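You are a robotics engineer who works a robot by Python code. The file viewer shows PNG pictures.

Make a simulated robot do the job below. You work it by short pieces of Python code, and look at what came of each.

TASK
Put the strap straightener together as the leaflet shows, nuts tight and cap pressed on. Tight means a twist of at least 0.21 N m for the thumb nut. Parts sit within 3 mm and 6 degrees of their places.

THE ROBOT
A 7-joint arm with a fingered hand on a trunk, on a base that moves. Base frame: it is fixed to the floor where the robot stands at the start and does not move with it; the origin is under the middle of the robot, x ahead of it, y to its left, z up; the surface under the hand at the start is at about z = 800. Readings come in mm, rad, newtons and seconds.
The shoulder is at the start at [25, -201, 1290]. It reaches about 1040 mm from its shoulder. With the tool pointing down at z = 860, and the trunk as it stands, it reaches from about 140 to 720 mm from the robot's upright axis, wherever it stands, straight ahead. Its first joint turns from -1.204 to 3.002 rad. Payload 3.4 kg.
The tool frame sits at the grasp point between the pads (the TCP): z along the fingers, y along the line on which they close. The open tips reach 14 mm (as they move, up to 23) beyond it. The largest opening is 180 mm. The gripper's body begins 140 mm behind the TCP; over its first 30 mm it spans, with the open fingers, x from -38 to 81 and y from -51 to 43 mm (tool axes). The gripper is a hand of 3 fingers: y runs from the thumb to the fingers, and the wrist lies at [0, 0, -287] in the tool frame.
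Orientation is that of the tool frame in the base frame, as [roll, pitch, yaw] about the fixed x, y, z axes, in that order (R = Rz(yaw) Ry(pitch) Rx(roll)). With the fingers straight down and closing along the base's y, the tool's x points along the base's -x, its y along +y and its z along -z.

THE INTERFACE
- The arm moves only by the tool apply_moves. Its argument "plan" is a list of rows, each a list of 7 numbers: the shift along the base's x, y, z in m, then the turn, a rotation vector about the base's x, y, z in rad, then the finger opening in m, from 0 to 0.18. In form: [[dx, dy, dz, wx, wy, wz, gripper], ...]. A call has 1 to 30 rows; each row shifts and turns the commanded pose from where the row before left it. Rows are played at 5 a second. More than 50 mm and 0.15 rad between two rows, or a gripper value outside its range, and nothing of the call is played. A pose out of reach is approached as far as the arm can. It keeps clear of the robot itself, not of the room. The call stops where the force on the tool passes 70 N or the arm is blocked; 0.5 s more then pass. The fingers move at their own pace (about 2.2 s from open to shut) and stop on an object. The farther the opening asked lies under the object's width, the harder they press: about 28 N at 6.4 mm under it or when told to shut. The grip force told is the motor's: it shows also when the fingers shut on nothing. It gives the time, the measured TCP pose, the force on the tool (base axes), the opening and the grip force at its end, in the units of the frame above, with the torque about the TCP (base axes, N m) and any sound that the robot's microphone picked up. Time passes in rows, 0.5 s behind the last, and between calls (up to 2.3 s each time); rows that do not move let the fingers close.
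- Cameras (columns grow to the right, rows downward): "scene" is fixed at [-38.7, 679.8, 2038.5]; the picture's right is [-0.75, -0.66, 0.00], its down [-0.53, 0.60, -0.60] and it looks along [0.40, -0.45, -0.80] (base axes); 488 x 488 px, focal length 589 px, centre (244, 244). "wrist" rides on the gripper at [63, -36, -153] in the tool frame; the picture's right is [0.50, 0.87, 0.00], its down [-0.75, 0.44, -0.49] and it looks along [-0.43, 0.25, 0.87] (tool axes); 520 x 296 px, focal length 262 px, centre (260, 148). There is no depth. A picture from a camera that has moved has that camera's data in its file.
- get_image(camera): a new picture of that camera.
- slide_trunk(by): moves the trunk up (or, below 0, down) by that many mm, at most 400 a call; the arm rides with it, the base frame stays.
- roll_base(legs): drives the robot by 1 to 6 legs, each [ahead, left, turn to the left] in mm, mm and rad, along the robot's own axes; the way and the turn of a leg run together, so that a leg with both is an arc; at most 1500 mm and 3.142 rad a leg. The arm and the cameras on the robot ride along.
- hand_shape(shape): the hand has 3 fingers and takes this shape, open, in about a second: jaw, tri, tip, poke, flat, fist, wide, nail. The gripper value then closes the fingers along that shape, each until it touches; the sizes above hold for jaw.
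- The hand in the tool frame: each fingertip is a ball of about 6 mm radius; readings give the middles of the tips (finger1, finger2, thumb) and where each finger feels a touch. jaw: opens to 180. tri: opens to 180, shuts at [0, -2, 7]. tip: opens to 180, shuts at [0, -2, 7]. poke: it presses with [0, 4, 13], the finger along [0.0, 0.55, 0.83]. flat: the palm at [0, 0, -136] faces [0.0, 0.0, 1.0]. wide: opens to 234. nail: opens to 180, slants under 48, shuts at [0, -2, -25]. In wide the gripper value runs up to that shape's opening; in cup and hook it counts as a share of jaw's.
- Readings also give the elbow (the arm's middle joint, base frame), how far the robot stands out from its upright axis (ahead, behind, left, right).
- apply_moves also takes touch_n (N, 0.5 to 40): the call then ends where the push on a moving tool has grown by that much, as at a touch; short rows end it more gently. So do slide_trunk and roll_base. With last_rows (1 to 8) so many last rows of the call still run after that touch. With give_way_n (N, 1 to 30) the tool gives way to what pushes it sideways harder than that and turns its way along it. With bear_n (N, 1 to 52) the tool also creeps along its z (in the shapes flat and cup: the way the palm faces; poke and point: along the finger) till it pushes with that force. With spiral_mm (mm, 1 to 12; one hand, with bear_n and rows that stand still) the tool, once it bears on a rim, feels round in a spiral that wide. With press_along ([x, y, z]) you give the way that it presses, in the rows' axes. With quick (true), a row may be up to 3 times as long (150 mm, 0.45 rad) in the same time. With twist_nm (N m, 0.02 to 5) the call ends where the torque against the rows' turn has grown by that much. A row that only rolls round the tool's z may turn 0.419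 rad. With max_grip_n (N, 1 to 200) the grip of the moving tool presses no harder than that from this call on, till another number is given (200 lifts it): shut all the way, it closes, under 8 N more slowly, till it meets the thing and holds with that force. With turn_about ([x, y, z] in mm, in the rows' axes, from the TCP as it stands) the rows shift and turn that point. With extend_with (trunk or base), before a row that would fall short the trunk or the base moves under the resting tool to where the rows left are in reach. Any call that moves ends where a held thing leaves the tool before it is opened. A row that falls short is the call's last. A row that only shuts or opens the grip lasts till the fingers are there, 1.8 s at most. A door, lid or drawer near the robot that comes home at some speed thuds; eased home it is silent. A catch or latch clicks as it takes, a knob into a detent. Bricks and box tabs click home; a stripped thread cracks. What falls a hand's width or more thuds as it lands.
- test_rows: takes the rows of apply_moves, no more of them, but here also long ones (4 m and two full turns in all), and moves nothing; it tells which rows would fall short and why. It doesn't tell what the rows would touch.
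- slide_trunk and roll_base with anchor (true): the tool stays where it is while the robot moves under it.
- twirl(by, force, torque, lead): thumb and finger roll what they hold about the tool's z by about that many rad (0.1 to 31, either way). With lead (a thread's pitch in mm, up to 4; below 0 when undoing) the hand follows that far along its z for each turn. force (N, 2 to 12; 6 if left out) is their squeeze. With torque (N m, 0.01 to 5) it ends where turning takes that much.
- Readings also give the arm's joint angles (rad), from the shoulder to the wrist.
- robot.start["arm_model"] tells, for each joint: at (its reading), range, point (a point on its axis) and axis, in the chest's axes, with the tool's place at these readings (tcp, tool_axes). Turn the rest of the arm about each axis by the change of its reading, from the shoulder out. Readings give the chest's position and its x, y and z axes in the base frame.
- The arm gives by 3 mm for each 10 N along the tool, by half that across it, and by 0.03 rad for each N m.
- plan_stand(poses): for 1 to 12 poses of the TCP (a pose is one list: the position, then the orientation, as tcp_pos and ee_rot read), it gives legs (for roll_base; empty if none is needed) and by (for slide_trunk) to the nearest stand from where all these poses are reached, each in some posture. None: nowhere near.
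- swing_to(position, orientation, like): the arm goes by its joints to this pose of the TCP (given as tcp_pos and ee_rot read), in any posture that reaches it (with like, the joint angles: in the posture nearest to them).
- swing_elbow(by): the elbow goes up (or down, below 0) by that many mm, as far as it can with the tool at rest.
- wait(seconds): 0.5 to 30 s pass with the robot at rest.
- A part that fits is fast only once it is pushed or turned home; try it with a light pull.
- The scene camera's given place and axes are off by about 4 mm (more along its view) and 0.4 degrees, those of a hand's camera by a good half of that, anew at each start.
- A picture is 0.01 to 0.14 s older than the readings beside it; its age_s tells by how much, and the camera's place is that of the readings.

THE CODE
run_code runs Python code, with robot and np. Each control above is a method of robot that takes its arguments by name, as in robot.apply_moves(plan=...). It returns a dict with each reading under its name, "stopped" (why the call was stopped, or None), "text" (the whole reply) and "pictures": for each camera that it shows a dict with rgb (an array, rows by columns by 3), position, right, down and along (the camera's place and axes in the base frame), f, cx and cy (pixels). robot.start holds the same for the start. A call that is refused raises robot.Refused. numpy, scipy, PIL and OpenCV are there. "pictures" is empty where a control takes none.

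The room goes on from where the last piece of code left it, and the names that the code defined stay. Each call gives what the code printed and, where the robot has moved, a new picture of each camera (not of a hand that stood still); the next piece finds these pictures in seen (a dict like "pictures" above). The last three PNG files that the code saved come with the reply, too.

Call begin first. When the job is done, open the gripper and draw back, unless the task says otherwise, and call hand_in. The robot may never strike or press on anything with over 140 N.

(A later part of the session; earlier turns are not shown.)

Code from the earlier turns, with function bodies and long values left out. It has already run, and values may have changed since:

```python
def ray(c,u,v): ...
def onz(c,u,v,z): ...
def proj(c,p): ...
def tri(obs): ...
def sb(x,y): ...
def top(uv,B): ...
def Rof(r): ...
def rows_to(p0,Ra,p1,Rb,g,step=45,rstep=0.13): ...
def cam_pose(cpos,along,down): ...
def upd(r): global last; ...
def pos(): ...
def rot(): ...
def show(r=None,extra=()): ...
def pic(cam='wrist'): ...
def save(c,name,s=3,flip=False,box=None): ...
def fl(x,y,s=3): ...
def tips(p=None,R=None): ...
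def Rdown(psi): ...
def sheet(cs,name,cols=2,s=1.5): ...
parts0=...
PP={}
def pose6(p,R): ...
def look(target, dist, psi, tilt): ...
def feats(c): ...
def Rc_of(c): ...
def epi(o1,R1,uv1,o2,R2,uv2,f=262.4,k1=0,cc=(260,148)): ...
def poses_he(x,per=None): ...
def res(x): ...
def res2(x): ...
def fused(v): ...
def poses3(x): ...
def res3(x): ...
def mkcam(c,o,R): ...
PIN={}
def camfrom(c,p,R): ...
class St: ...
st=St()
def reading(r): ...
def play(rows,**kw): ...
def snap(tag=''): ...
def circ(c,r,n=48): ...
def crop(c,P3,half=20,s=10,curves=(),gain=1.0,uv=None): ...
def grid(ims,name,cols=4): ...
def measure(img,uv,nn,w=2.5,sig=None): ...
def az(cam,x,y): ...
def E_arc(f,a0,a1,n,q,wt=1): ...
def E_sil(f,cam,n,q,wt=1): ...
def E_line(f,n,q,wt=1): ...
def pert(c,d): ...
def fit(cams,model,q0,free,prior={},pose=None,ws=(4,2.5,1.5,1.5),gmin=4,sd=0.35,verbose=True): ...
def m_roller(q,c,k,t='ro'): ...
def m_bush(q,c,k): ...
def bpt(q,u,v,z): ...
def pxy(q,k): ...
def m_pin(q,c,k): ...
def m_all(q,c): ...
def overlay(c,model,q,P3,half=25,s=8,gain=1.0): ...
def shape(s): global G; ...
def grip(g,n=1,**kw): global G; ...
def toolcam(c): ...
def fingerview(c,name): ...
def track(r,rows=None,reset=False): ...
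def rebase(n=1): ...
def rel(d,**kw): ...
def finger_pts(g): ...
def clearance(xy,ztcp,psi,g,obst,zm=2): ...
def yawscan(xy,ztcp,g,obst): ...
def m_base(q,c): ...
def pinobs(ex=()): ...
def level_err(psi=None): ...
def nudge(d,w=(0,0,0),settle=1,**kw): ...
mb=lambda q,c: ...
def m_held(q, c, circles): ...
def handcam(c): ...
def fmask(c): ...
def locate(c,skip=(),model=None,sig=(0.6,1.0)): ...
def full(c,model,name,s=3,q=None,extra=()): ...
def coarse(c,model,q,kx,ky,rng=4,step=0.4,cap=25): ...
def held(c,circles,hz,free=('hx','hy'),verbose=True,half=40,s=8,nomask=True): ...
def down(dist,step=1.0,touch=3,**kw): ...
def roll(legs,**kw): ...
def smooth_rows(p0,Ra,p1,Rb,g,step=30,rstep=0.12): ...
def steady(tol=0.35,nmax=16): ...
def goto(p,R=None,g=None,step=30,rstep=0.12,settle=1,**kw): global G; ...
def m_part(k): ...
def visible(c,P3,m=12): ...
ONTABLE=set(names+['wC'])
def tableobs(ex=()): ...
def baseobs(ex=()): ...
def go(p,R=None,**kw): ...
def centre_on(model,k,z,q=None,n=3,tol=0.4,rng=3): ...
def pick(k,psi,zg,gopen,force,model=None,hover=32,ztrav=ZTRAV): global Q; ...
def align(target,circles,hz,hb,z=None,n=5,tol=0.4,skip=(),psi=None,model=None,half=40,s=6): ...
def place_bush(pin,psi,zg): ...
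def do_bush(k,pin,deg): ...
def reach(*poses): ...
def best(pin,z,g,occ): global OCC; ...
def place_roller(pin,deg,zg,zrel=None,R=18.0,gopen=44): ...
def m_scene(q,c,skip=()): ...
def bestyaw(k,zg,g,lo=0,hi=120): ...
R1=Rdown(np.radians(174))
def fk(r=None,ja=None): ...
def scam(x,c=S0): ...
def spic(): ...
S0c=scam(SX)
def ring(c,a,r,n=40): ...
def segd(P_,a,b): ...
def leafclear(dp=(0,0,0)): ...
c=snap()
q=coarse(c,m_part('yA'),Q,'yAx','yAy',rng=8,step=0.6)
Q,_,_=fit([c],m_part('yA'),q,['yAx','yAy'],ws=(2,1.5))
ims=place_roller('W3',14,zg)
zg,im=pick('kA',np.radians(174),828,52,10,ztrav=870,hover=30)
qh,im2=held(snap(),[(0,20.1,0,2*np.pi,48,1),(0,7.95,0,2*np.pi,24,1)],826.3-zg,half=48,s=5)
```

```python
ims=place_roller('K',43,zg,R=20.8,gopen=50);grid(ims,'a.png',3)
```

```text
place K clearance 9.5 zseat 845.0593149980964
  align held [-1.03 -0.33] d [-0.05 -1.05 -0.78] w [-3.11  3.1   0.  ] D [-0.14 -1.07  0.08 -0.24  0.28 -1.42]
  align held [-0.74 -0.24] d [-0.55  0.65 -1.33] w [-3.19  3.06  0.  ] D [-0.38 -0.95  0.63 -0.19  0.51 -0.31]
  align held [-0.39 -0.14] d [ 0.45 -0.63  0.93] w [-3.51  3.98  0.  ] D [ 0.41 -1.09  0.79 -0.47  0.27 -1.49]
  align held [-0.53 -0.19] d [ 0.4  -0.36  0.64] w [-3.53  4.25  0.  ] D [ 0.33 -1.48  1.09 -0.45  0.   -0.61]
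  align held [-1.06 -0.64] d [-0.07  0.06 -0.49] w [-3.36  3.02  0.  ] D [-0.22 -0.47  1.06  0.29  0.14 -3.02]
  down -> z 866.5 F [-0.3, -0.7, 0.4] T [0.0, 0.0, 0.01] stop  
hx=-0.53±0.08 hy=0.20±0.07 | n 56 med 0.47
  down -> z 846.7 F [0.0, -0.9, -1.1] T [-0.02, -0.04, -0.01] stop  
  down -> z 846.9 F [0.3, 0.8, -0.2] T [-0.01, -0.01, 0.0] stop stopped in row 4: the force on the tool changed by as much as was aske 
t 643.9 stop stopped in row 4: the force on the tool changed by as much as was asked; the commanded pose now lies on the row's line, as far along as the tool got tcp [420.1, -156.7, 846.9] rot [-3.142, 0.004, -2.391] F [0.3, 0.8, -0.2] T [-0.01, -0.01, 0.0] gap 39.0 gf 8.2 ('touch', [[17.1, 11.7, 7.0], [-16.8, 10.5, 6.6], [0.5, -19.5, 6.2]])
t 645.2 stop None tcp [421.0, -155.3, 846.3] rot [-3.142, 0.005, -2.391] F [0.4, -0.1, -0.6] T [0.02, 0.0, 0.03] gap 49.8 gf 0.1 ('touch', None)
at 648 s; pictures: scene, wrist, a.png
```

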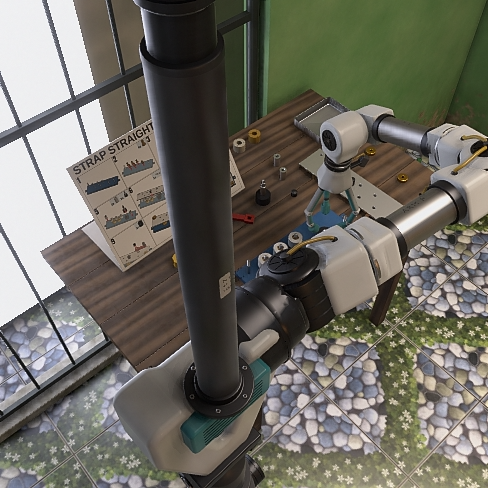

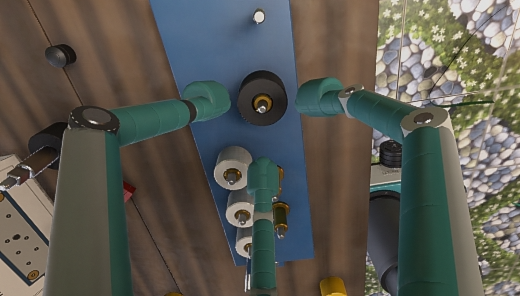

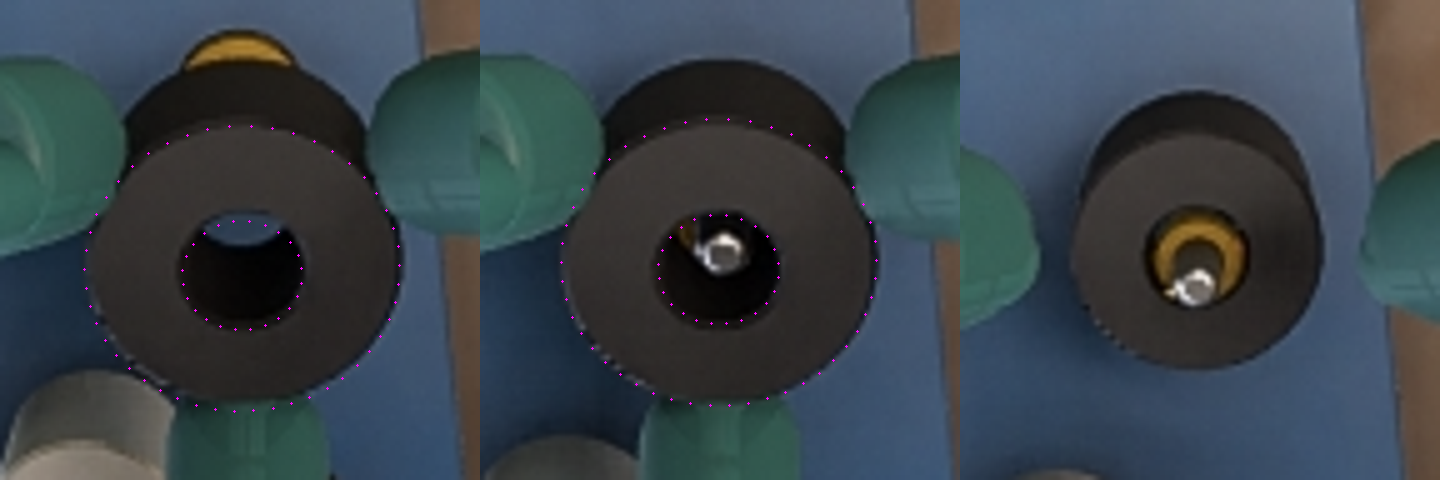

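```python
zg,im=pick('yA',np.radians(83),828.5,50,10);ONTABLE.discard('yA')
ims=[im]+place_roller('Y2',83,zg,zrel=858.5,gopen=42);grid(ims,'a.png',4)
```

```text
pick yA clearance 99.0
  centre yA [658.6 136.1] d [-1.06 -1.05  0.14] w [-2.74  2.69  0.  ]
  centre yA [658.7 135.8] d [ 0.05  0.37 -0.35] w [-2.62  3.11  0.  ]
t 663.2 stop None tcp [659.9, 135.5, 828.5] rot [-3.138, 0.003, -1.7] F [0.9, 0.2, -0.7] T [-0.02, -0.01, 0.03] gap 33.1 gf 10.3 ('touch', [[16.4, 9.9, 5.8], [-15.7, 10.8, 6.9], [-1.9, -14.5, 6.3]])
place Y2 clearance 2.8 zseat 845.0451113581511
  align held [-0.16 -1.46] d [ 1.36 -0.69 -0.44] w [-3.23  2.72  0.  ] D [-0.42  0.65  0.42  0.13 -0.07  0.13]
  align held [-0.26 -1.37] d [ 0.47 -0.44 -0.4 ] w [-3.22  3.05  0.  ] D [ 0.45 -0.16  0.41 -0.13 -0.32 -0.13]
  align held [-0.26 -1.37] d [-0.35 -0.45 -0.12] w [-2.96  2.89  0.  ] D [-0.44 -0.79 -0.76 -0.57  0.38 -0.41]
  align held [-0.25 -1.37] d [-0.3  -0.47 -0.2 ] w [-2.94  2.99  0.  ] D [-0.43 -0.76 -0.68 -0.54  0.29 -0.27]
  align held [-0.59 -1.41] d [-0.25 -0.38  0.38] w [-2.11  3.14  0.  ] D [-0.25 -0.73 -0.27 -0.26  0.05 -0.52]
  down -> z 866.5 F [0.3, 0.2, -0.2] T [-0.01, 0.02, 0.01] stop  
hx=-0.39±0.05 hy=-1.35±0.05 | n 60 med 0.13
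  down -> z 859.0 F [0.6, -0.7, 0.4] T [0.0, -0.01, -0.01] stop  
t 687.5 stop None tcp [438.0, -65.2, 859.6] rot [-3.138, 0.003, -1.7] F [0.6, -0.7, 0.4] T [0.0, -0.01, -0.01] gap 32.2 gf 10.0 ('touch', [[16.0, 7.4, 6.2], [-15.9, 10.6, 6.4], [-0.5, -17.2, 7.2]])
t 688.8 stop None tcp [437.7, -65.2, 859.7] rot [-3.138, 0.003, -1.7] F [-0.3, 0.8, 0.6] T [0.03, -0.01, 0.04] gap 42.9 gf 0.0 ('touch', None)
at 691 s; pictures: scene, wrist, a.png
```

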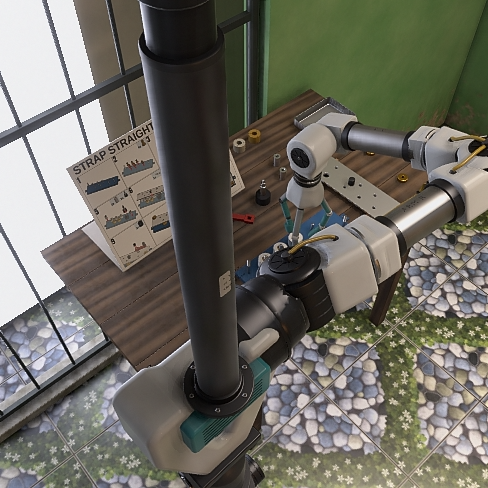

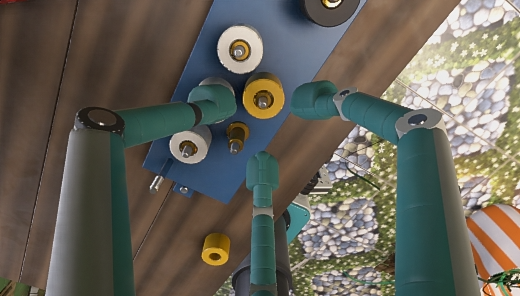

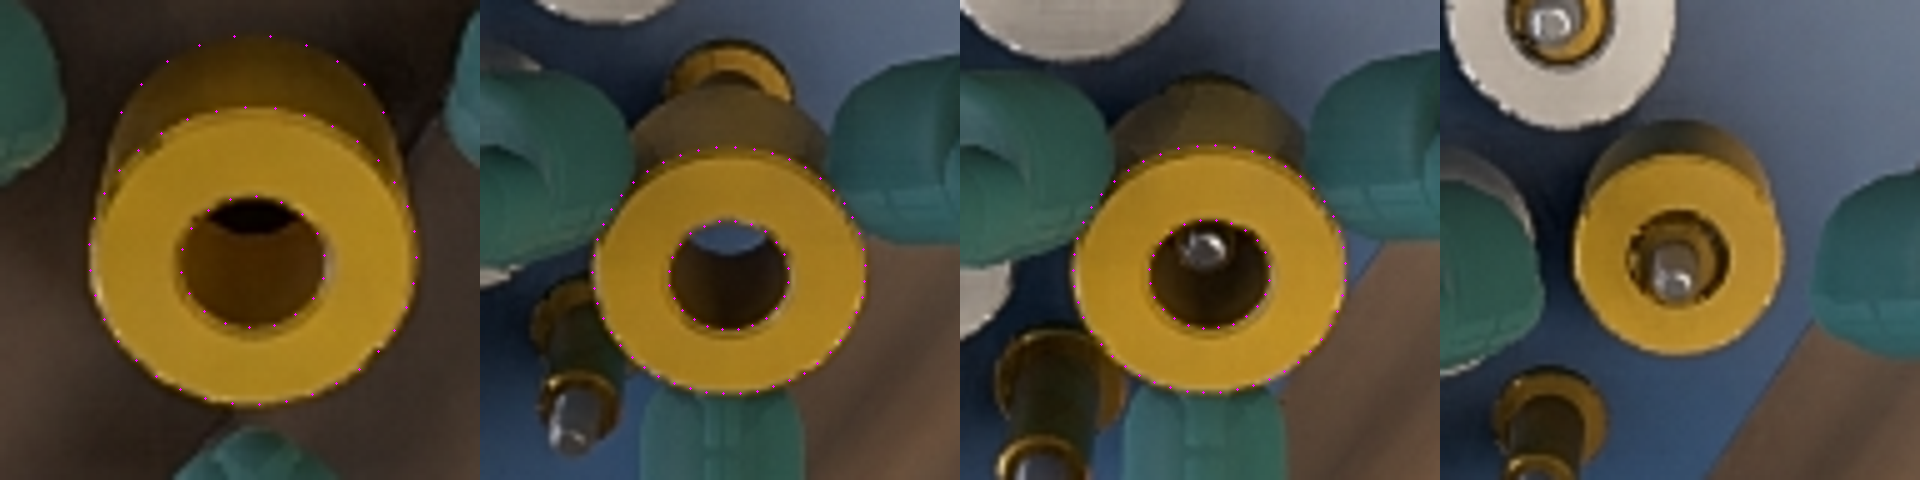

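```python
R_=Rdown(np.radians(83));assert reach(((*st.p[:2],925),st.R),((Q['yBx'],Q['yBy'],925),R_),((Q['yBx'],Q['yBy'],825),R_),((Q['yBx'],Q['yBy'],925),R_),((*pxy(Q,'Y1'),925),R_))
zg,im=pick('yB',np.radians(83),828.5,50,10);ONTABLE.discard('yB')
ims=[im]+place_roller('Y1',83,zg,zrel=858.5,gopen=42);grid(ims,'a.png',4)
go((455,-60,950),Rdown(np.radians(83)));grip(180,2)
CK=[]
for p,a in [((455,-60,930),83),((455,-90,930),150),((450,-110,930),40)]:
    go(p,Rdown(np.radians(a)));CK.append(locate(snap()))
def m_top(q,c,k,R): return [E_arc(lambda q:(q['x'],q['y'],q['z'],R),0,2*np.pi,36,q)]
for k in ['W1','W2','W3','Y1','Y2','K']:
    x,y=pxy(Q,k);q,_,_=fit(CK,lambda q,c:m_top(q,c,k,20.5 if k=='K' else 18),dict(x=x,y=y,z=843),['x','y','z'],verbose=False,ws=(2.5,1.5));print(k,round(q['x']-x,1),round(q['y']-y,1),round(q['z'],1))
sheet(CK,'b.png',2,1.5)
```

```text
every row is in reach
pick yB clearance 96.9
  centre yB [409.  168.6] d [ 1.31 -0.06 -0.84] w [-3.46  2.17  0.  ]
  centre yB [408.6 168.8] d [-0.28 -0.42  0.14] w [-2.9   2.76  0.  ]
  centre yB [408.5 168.8] d [-0.29 -0.32  0.04] w [-2.86  2.78  0.  ]
  centre yB [409.1 169.3] d [0.72 0.34 0.39] w [-3.19  3.31  0.  ]
t 706.9 stop None tcp [408.1, 169.4, 828.2] rot [-3.138, 0.003, -1.7] F [0.7, -0.7, -0.6] T [-0.01, -0.01, -0.01] gap 33.5 gf 6.9 ('touch', [[14.4, 8.9, 7.6], [-15.6, 8.6, 6.9], [0.3, -17.1, 7.2]])
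place Y1 clearance 2.9 zseat 844.3100484168065
  align held [0.37 0.03] d [-0.01 -1.12  0.23] w [-2.83  3.53  0.  ] D [-0.24  0.19  0.06 -0.38 -0.15  0.79]
  align held [-0.04  0.2 ] d [-0.21 -0.26 -0.02] w [-2.55  3.47  0.  ] D [-0.17  0.02  0.12 -0.43 -0.18  0.9 ]
  down -> z 865.8 F [0.7, -0.2, -1.1] T [0.01, 0.03, -0.01] stop  
hx=0.09±0.05 hy=0.21±0.05 | n 57 med 0.16
  down -> z 858.3 F [-0.2, -0.8, -0.2] T [0.0, -0.03, 0.02] stop  
t 727.1 stop None tcp [444.5, -14.3, 858.0] rot [-3.138, 0.003, -1.7] F [-0.2, -0.8, -0.2] T [0.0, -0.03, 0.02] gap 34.3 gf 10.4 ('touch', [[15.0, 7.9, 5.3], [-15.1, 8.3, 6.4], [0.1, -17.6, 5.6]])
t 728.5 stop None tcp [444.4, -14.2, 858.0] rot [-3.138, 0.003, -1.7] F [0.5, 0.0, 0.7] T [0.04, 0.02, 0.0] gap 43.1 gf 0.1 ('touch', None)
W1 0.7 -1.1 844.6
W2 0.4 0.5 844.5
W3 -0.5 0.4 844.2
Y1 0.1 0.2 844.4
Y2 -0.1 -0.3 844.0
K -0.3 -0.6 845.5
at 746 s; pictures: scene, wrist, a.png, b.png
```

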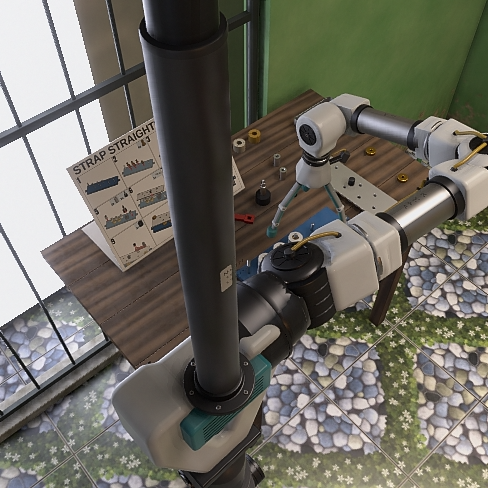

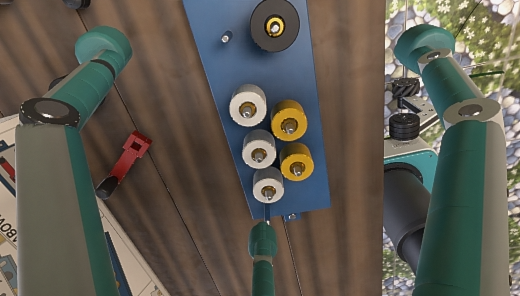

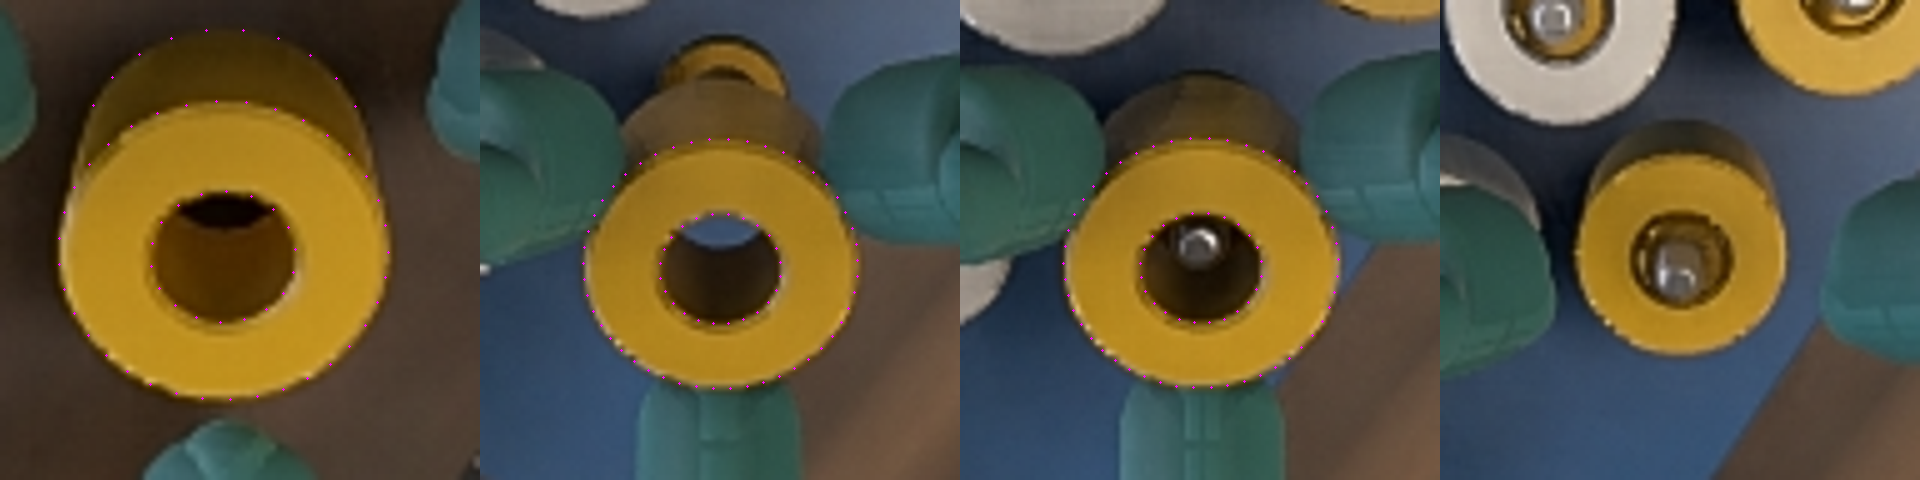

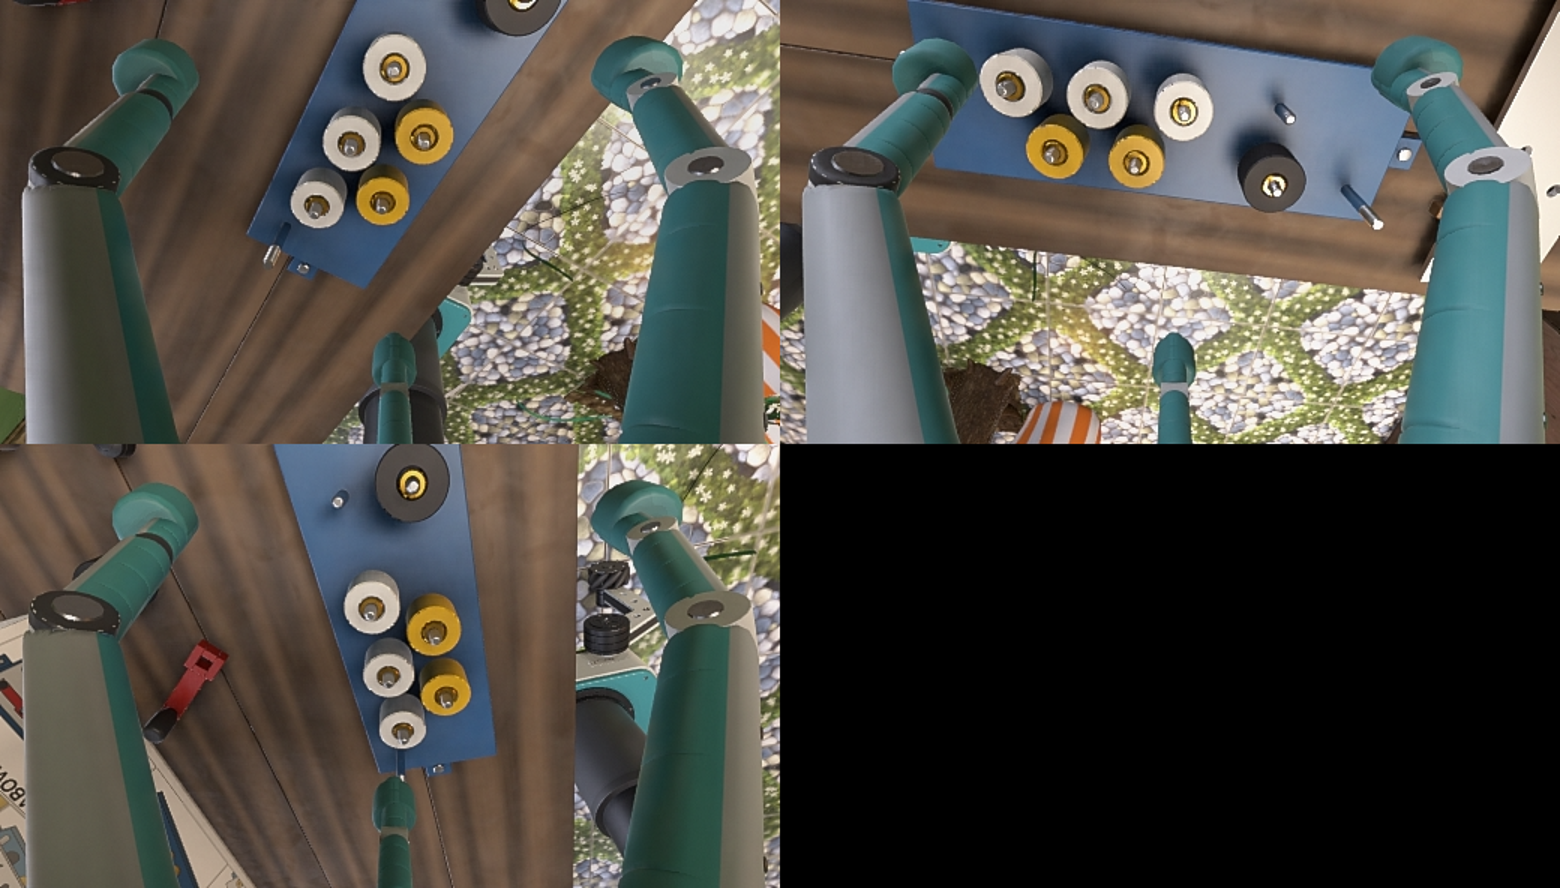

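```python
go((450,-100,1000));go((620,330,1000),Rdown(np.radians(60)))
roll([[-140,0,0]]);roll([[0,-540,0]],touch_n=15);roll([[45,0,0]],touch_n=10);print(steady());rebase();show(extra=['joint angles','elbow'])
for k,(uv,h) in parts0.items():
    if k in('spA','spB','drv','cap','crH','crK','nA','nB','knob'): PP[k]=onz(S0c,*sb(*uv),801+h);print(k,PP[k])
```

```text
base [76.0, 493.8, -0.101] None tcp [482.2, 345.4, 1000.2] stands [531.0, 282.0, 259.0, 521.0]
base [17.7, -50.6, -0.096] None tcp [426.1, -193.0, 1000.0] stands [531.0, 283.0, 258.0, 519.0]
base [64.8, -52.3, -0.097] None tcp [471.8, -197.2, 999.9] stands [531.0, 280.0, 258.0, 520.0]
1
t 771.2 stop None tcp [472.3, -198.2, 1000.5] rot [3.14, 0.001, -2.099] F [0.0, 0.0, 1.0] T [0.05, 0.01, 0.04] gap 179.4 gf 0.1 ('joint angles', [1.347, 0.749, -1.299, 1.979, -1.689, 1.738, 1.625]) ('elbow', [337.3, -521.2, 1233.2])
spA [ 696.19 -301.23  833.  ]
spB [ 649.62 -271.13  833.  ]
drv [ 639.94 -169.87  871.  ]
cap [ 584.31 -240.82  813.  ]
crH [618.61 -90.47 809.  ]
crK [674.84 -57.67 831.  ]
nA [ 514.52 -520.02  811.  ]
nB [ 384.82 -489.51  811.  ]
knob [ 479.2  -364.86  837.  ]
at 771 s; pictures: scene, wrist
```

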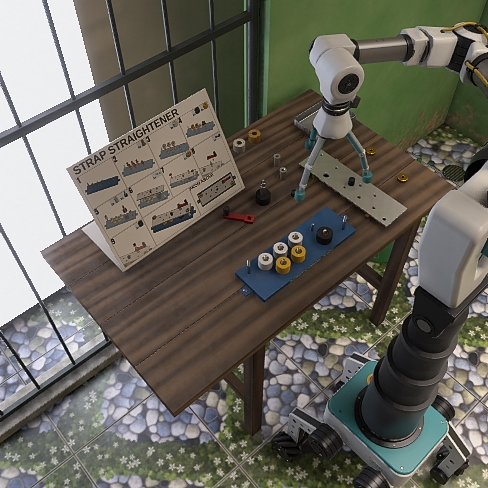

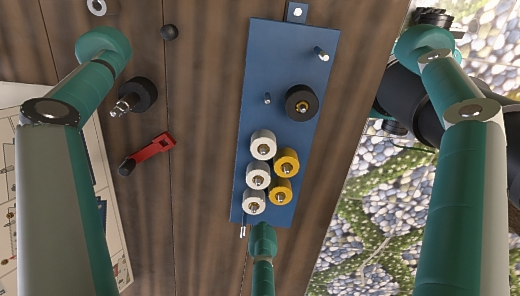

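```python
RV=[]
for p,a in [((600,-260,930),20),((610,-260,930),-20),((610,-230,930),90),((610,-230,930),170),((600,-250,930),250),((480,-400,930),250),((470,-420,930),170),((480,-400,930),90)]:
    R_=Rdown(np.radians(a))
    if not reach((p,R_)): continue
    go(p,R_);RV.append(snap())
sheet(RV,'a.png',2,1.5)
```

```text
every row is in reach
every row is in reach
every row is in reach
every row is in reach
every row is in reach
every row is in reach
every row is in reach
every row is in reach
at 804 s; pictures: scene, wrist, a.png
```

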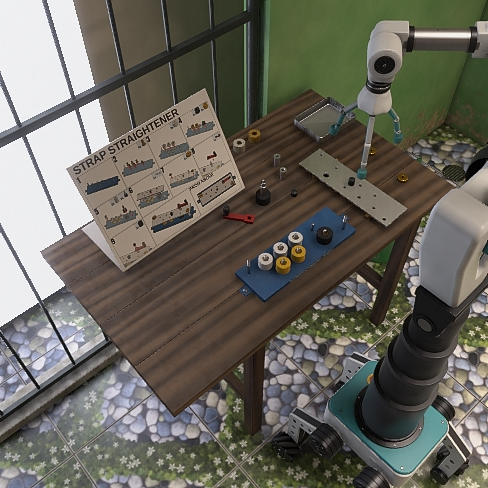

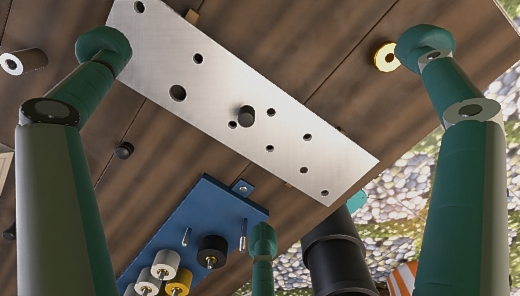

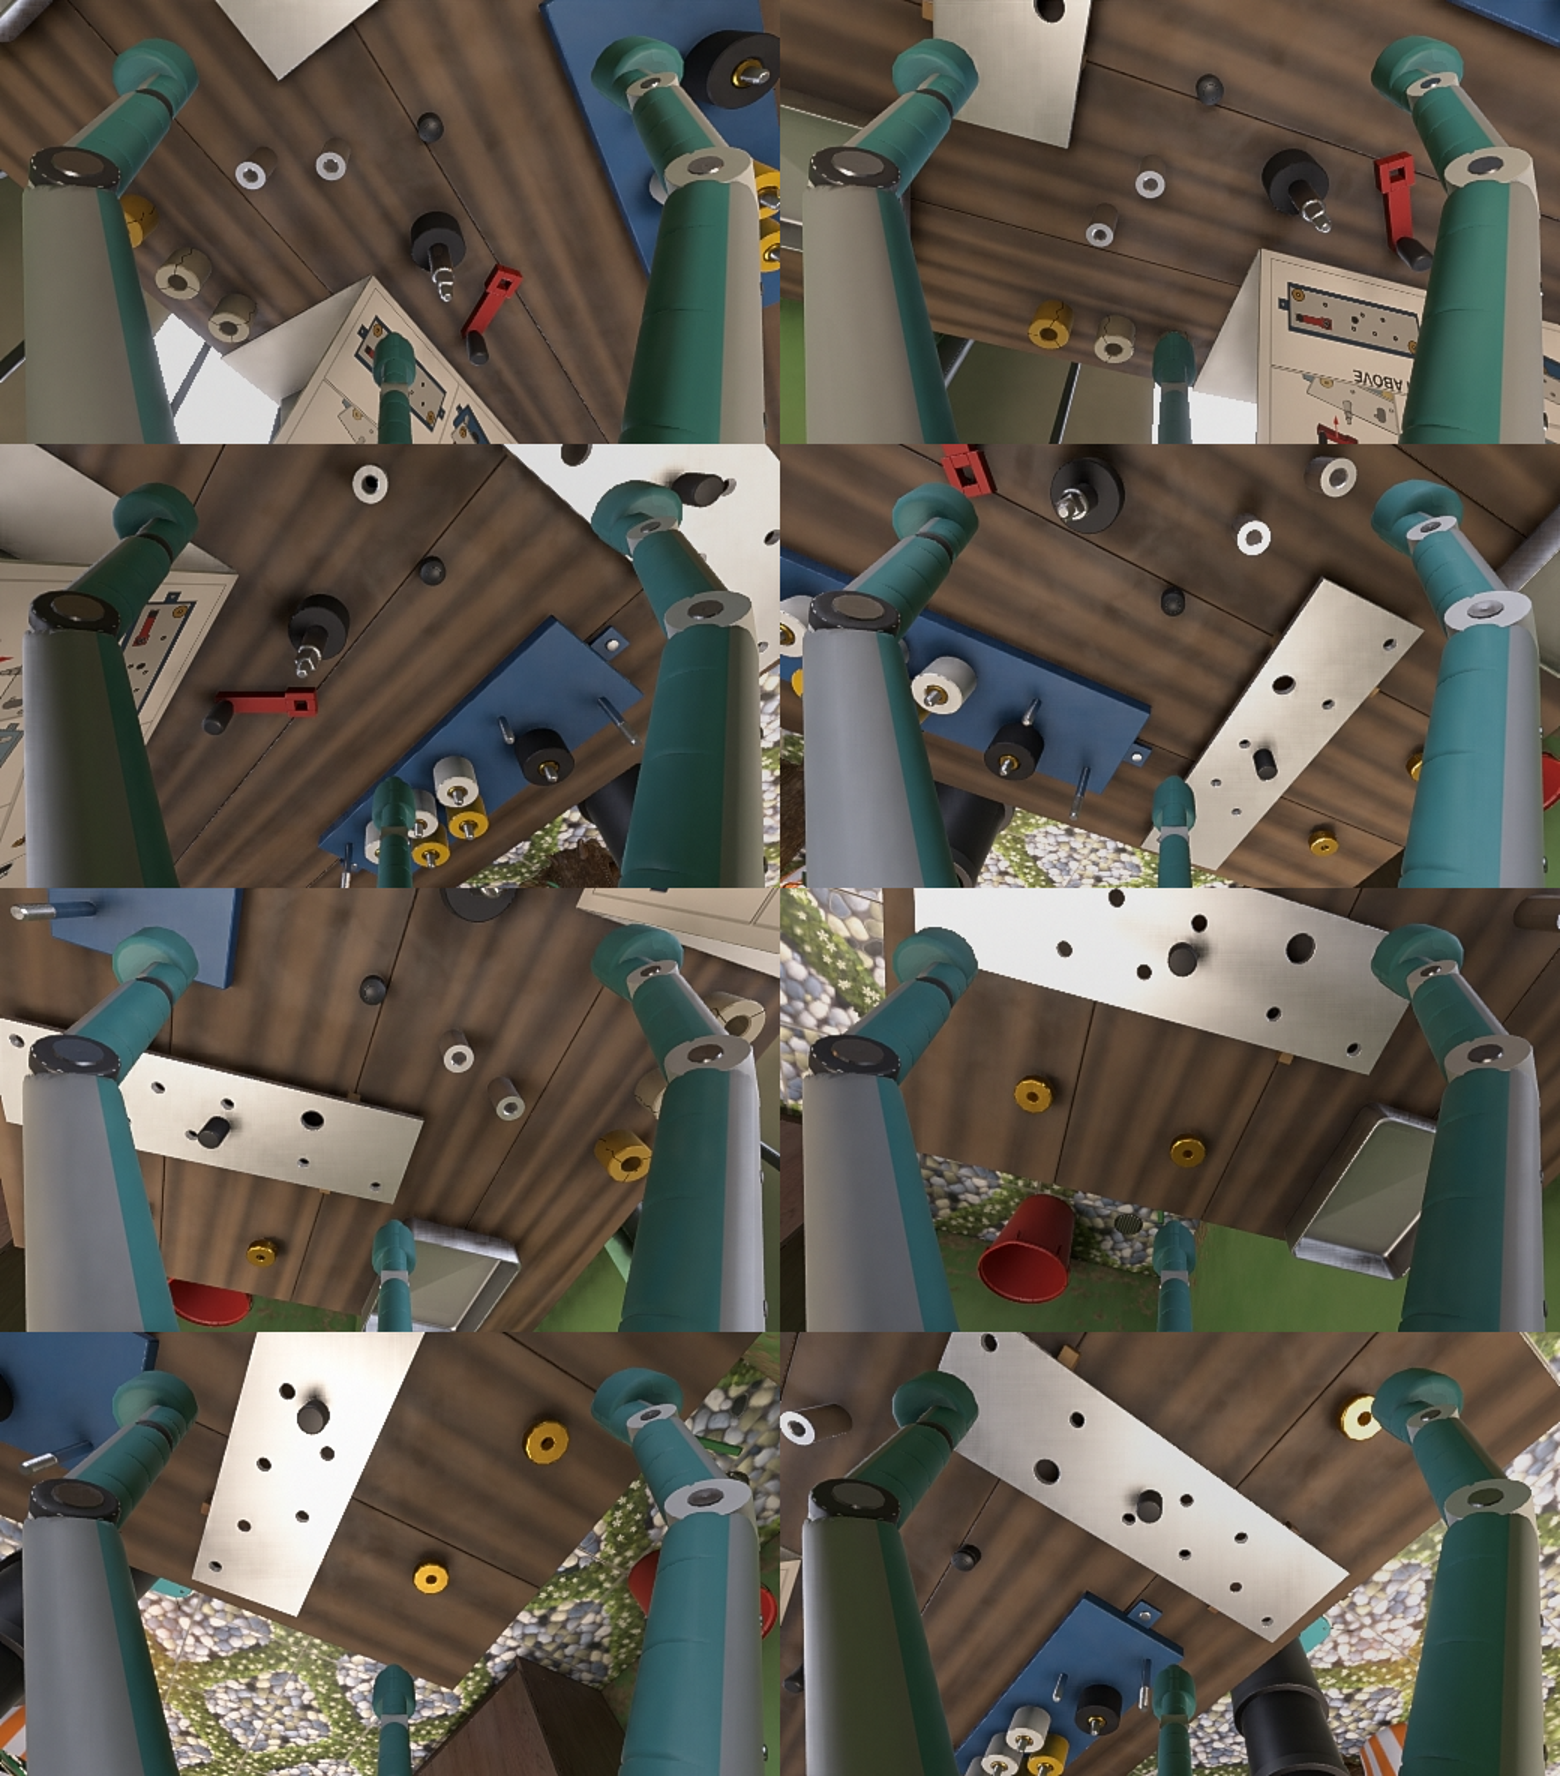

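```python
def sh(i,x,y): return (RV[i],x/1.5-520*(i%2),y/1.5-296*(i//2))
T={}
T['spA']=tri([sh(0,250,175),sh(1,1099,234),sh(3,1338,479),sh(4,510,1108)])
T['spB']=tri([sh(0,331,166),sh(1,1150,184),sh(2,370,484),sh(3,1253,537),sh(4,458,1058)])
T['drv']=tri([sh(0,446,295),sh(1,1324,226),sh(2,303,669),sh(3,1068,509)])
T['cap']=tri([sh(0,431,130),sh(1,1210,93),sh(2,433,574),sh(3,1173,604),sh(4,372,993)])
T['nA']=tri([sh(5,1188,1153),sh(6,547,1443),sh(4,261,1255)])
T['nB']=tri([sh(5,1033,1096),sh(6,430,1579),sh(3,1324,844)])
T['knob']=tri([sh(4,208,1138),sh(5,1182,961),sh(6,313,1421),sh(7,1151,1511),sh(3,1268,771)])
T['hD']=tri([sh(3,1283,684),sh(4,312,1120),sh(5,1300,947),sh(7,1047,1471)])
T['hS2']=tri([sh(3,1390,644),sh(4,376,1186),sh(5,1354,1049),sh(7,989,1343)])
T['hS1']=tri([sh(4,16,1041),sh(6,215,1566),sh(7,1267,1621)])
T['crH']=tri([sh(0,503,284),sh(1,1397,175),sh(2,302,705),sh(3,964,474)])
T['crK']=tri([sh(0,478,353),sh(1,1418,260),sh(2,212,723)])
for k in T: print(k,T[k][0],np.round(T[k][1],1))
ims=[]
for k,dz,idx in [('spA',15,(0,1,3,4)),('drv',35,(0,1,2,3)),('cap',6,(0,2,3,7)),('nA',4,(5,6))]:
    for i in idx: ims.append(crop(RV[i],T[k][0]-[0,0,dz],36 if k=='drv' else 20,5 if k=='drv' else 9,gain=1.6 if k!='nA' else 1.0))
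ims+=[crop(RV[i],T['nB'][0],20,9) for i in (5,6)]
grid(ims,'a.png',4)
```

```text
spA [ 694.96 -299.42  832.99] [0.7 0.6 0.7 0.6]
spB [ 648.44 -268.22  831.7 ] [0.1 0.4 0.6 0.5 0.4]
drv [ 635.21 -164.53  881.79] [0.6 1.5 0.9 1.4]
cap [ 583.54 -238.7   814.42] [0.7 0.7 0.1 0.4 0.6]
nA [ 512.51 -515.28  811.43] [0.8 1.  0.4]
nB [ 382.94 -483.5   810.71] [0.7 1.3 0.5]
knob [ 477.72 -363.14  835.29] [0.6 2.  1.  0.5 0.3]
hD [ 551.58 -344.56  816.09] [0.4 0.5 1.5 1. ]
hS2 [ 611.43 -402.24  816.95] [0.4 0.3 0.8 0.9]
hS1 [ 337.81 -315.9   816.69] [0.4 0.6 0.7]
crH [618.11 -86.02 808.62] [0.8 0.4 0.9 1.1]
crK [675.35 -50.79 829.52] [0.9 0.9 0.7]
at 804 s; pictures: a.png
```

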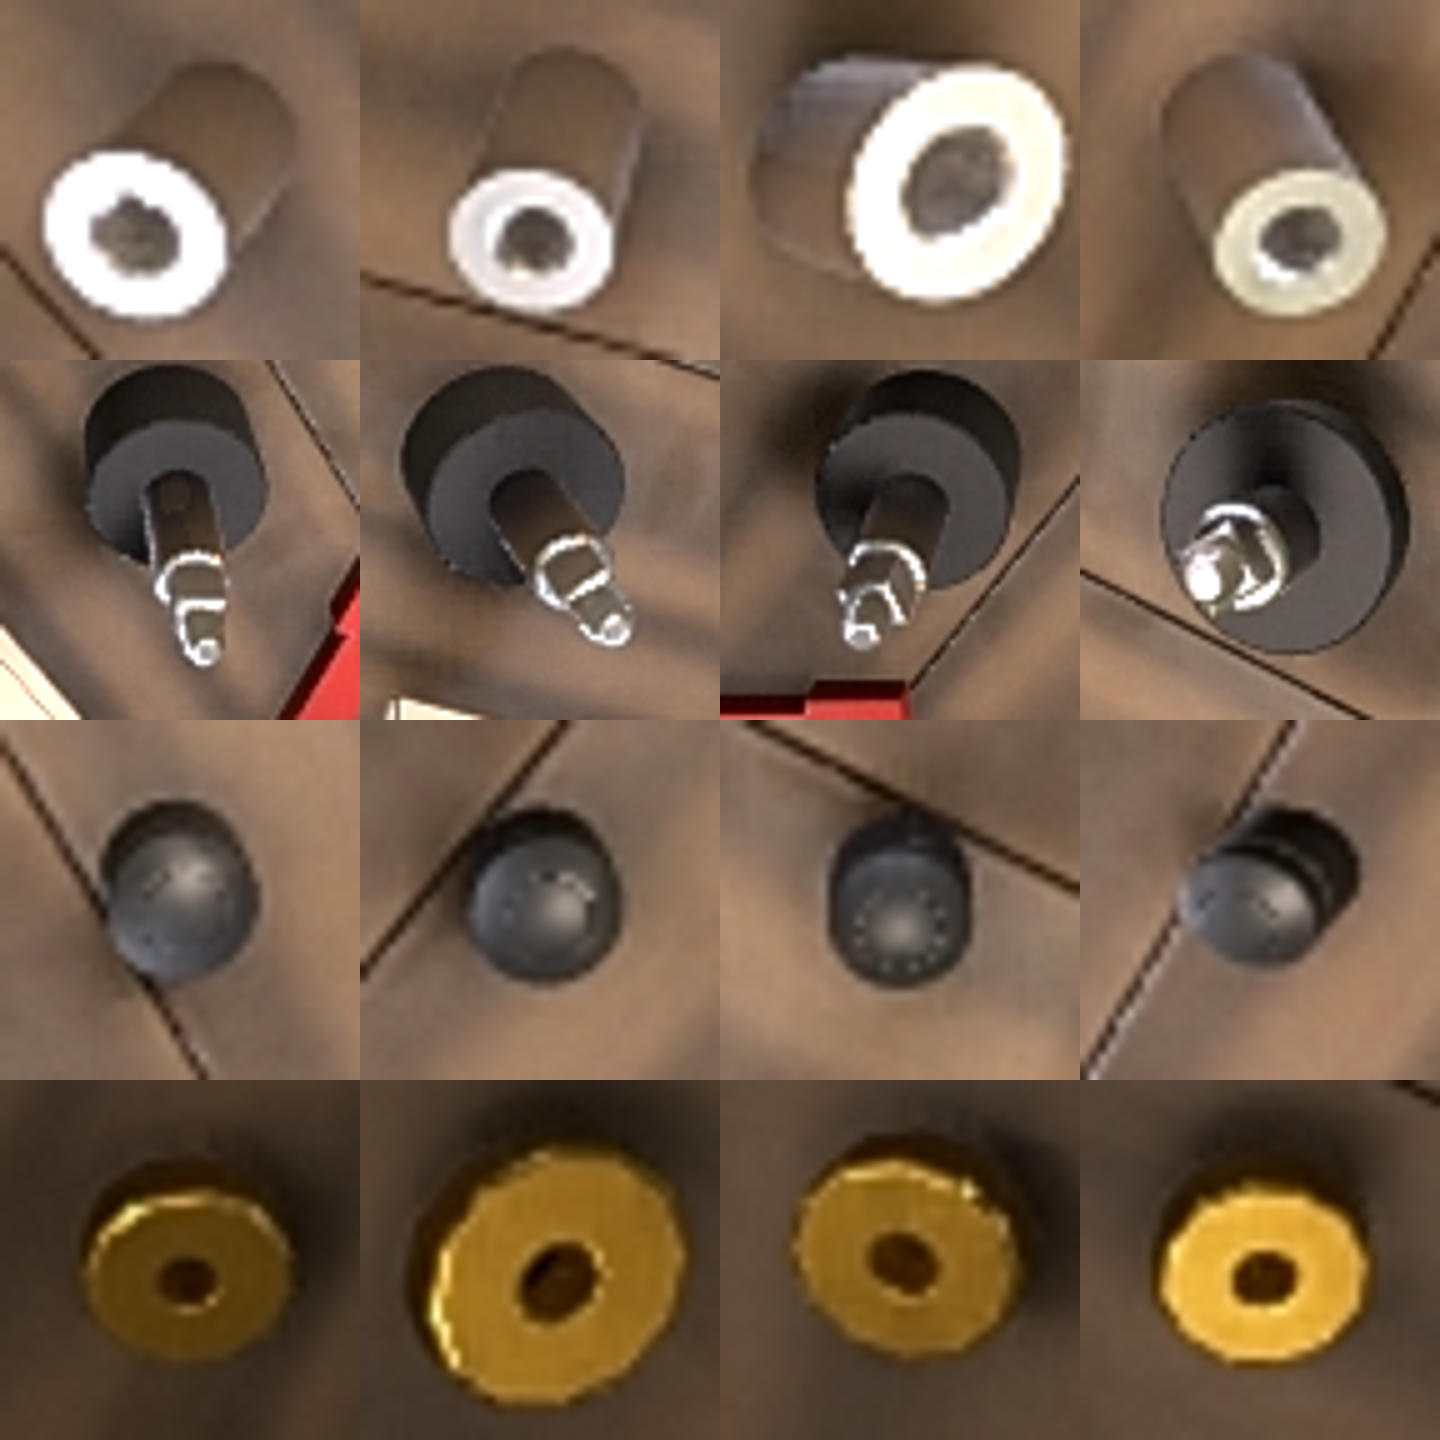

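```python
def init(k,**kw): Q[k+'x'],Q[k+'y']=T[k][0][:2];Q[k+'z']=801.2;Q.update(kw)
init('spA',spH=31.5,spR=9,spB=4.6);init('spB');init('nA',nuH=10,nuR=14.5,nuB=4);init('nB');init('cap',caH=12,caR=8.5);init('knob',knZ=835.5,knR=7.5)
Q.update(drvx=635.2,drvy=-165.5,drvz=801.2,drH=26,drR=20.5,drS=8,drZ1=860,drZ2=871,drZ3=882,drQ=5.3,drT=4,a_dr=0.0)
def m_cap(q,c,k='cap'):
    a=az(c,q[k+'x'],q[k+'y'])
    return [E_arc(lambda q:(q[k+'x'],q[k+'y'],q[k+'z']+q['caH'],q['caR']),0,2*np.pi,28,q),E_arc(lambda q:(q[k+'x'],q[k+'y'],q[k+'z'],q['caR']),a-1.3,a+1.3,12,q)]
def m_drv(q,c,k='drv',top=True):
    X,Y,Z=k+'x',k+'y',k+'z';a=az(c,q[X],q[Y])
    return [E_arc(lambda q:(q[X],q[Y],q[Z]+q['drH'],q['drR']),a-2.4,a+2.4,36,q),E_arc(lambda q:(q[X],q[Y],q[Z],q['drR']),a-1.2,a+1.2,14,q),
      E_arc(lambda q:(q[X],q[Y],q[Z]+q['drH'],q['drS']),a-1.3,a+1.3,8,q),E_sil(lambda q:(q[X],q[Y],q[Z]+q['drH']+2,q[Z]+q['drZ1']-801.2-2,q['drS']),c,8,q)]
def seenby(P3,cams,m=14): return [c for c in cams if visible(c,np.array(P3,float),m)]
def m_nut(q,c,k): return m_roller(q,c,k,'nu')
def m_sp(q,c,k): return m_roller(q,c,k,'sp')
def m_multi(items):
    def m(q,c):
        els=[]
        for f,P3 in items:
            u,v=proj(c,np.array(P3,float))
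            if 8<u<512 and 8<v<288 and fmask(c)[int(v),int(u)]>0: els+=f(q,c)
        return els
    return m
items=[(lambda q,c:m_sp(q,c,'spA'),T['spA'][0]),(lambda q,c:m_sp(q,c,'spB'),T['spB'][0]),(lambda q,c:m_nut(q,c,'nA'),T['nA'][0]),(lambda q,c:m_nut(q,c,'nB'),T['nB'][0]),(m_cap,T['cap'][0]),(m_drv,(635,-165,827))]
# plate: frame like the base's uv
dS=(T['hS2'][0]-T['hS1'][0])[:2];dq=np.array([Q['S2u']-Q['S1u'],Q['S2v']-Q['S1v']])
Q.update(px=(T['hS2'][0][0]+T['hS1'][0][0])/2,py=(T['hS2'][0][1]+T['hS1'][0][1])/2,a_p=np.arctan2(dS[1],dS[0])-np.arctan2(dq[1],dq[0]),plz=816.5,plL=157,plW=44,hR=4.7,hDR=8.7,hSR=4.7)
print(np.linalg.norm(dS),np.linalg.norm(dq))
u0,v0=(Q['S2u']+Q['S1u'])/2,(Q['S2v']+Q['S1v'])/2
for k in PIN: Q['h'+k+'u']=Q[k+'u']-u0;Q['h'+k+'v']=Q[k+'v']-v0
def ppt(q,u,v,dz=0):
    ca,sa=np.cos(q['a_p']),np.sin(q['a_p']);return np.array([q['px']+u*ca-v*sa,q['py']+u*sa+v*ca,q['plz']+dz])
def m_plate(q,c,knob=True):
    els=[E_arc(lambda q,k=k:(*ppt(q,q['h'+k+'u'],q['h'+k+'v']),q['hDR' if k=='D' else 'hSR' if k[0]=='S' else 'hR']),0,2*np.pi,16,q) for k in PIN]
    for (a0,b0,a1,b1,n) in [(-1,1,1,1,40),(-1,-1,1,-1,40),(1,-1,1,1,14),(-1,-1,-1,1,14)]:
        els.append(E_line(lambda q,a0=a0,b0=b0,a1=a1,b1=b1:(ppt(q,a0*q['plL'],b0*q['plW']),ppt(q,a1*q['plL'],b1*q['plW'])),n,q,0.5))
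    if knob:
        a=az(c,q['knobx'],q['knoby'])
        els+=[E_arc(lambda q:(q['knobx'],q['knoby'],q['knZ'],q['knR']),a+1.6,a+2*np.pi-1.6,12,q),E_arc(lambda q:(q['knobx'],q['knoby'],q['plz'],q['knR']),a-1.4,a+1.4,10,q)]
    return els
mm=m_multi(items);mall=lambda q,c:mm(q,c)+m_plate(q,c)+m_base(q,c)
free=['spAx','spAy','spBx','spBy','spH','spR','spB','nAx','nAy','nBx','nBy','nuH','nuR','nuB','capx','capy','caH','caR','drvx','drvy','drH','drR','drS','px','py','a_p','plz','plL','plW','hR','hDR','hSR','knobx','knoby','knZ','knR']
Q,RV2,D=fit(RV,mall,Q,free,pose=(0.45,0.9),ws=(3,2,1.5))
q2,_,_=fit(RV2,lambda q,c:m_plate(q,c,False),Q,['h'+k+w for k in PIN for w in 'uv'],ws=(1.5,),verbose=False)
for k in PIN: print(k,np.round([q2['h'+k+'u'],q2['h'+k+'v']],2),np.round([q2['h'+k+'u']-Q['h'+k+'u'],q2['h'+k+'v']-Q['h'+k+'v']],2))
full(RV2[3],mall,'a.png');full(RV2[7],mall,'b.png');full(RV2[0],mall,'c.png')
```

```text
286.92135585417316 285.97417740815143
spAx=695.28±0.13 spAy=-299.14±0.13 spBx=648.27±0.12 spBy=-268.32±0.12 spH=32.70±0.14 spR=10.14±0.02 spB=4.95±0.03 nAx=512.19±0.15 nAy=-514.08±0.20 nBx=383.86±0.18 nBy=-482.46±0.16 nuH=13.30±0.23 nuR=13.83±0.04 nuB=4.28±0.05 capx=583.24±0.11 capy=-238.86±0.11 caH=13.00±0.18 caR=8.88±0.03 drvx=634.81±0.12 drvy=-163.68±0.13 drH=28.38±0.19 drR=20.56±0.04 drS=7.54±0.05 px=474.79±0.11 py=-358.76±0.11 a_p=-0.0981±0.00 plz=818.16±0.13 plL=159.87±0.11 plW=45.00±0.05 hR=4.79±0.02 hDR=8.94±0.05 hSR=4.75±0.04 knobx=478.63±0.13 knoby=-362.16±0.12 knZ=838.02±0.21 knR=8.59±0.05 | n 3109 med 0.14
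S1 [-139.78   29.84] [ 0.05 -0.03]
W1 [-94.68  18.39] [0.16 0.08]
W2 [-42.87  18.39] [-0.01 -0.02]
W3 [ 9.03 18.46] [-0.04 -0.04]
Y1 [-68.83 -18.45] [-0.09  0.15]
Y2 [-16.93 -18.54] [-0.08 -0.1 ]
D [74.96 21.61] [ 0.11 -0.03]
K [ 74.92 -21.54] [-0.02  0.02]
S2 [139.81 -29.79] [-0.02  0.08]
at 804 s; pictures: a.png, b.png, c.png
```

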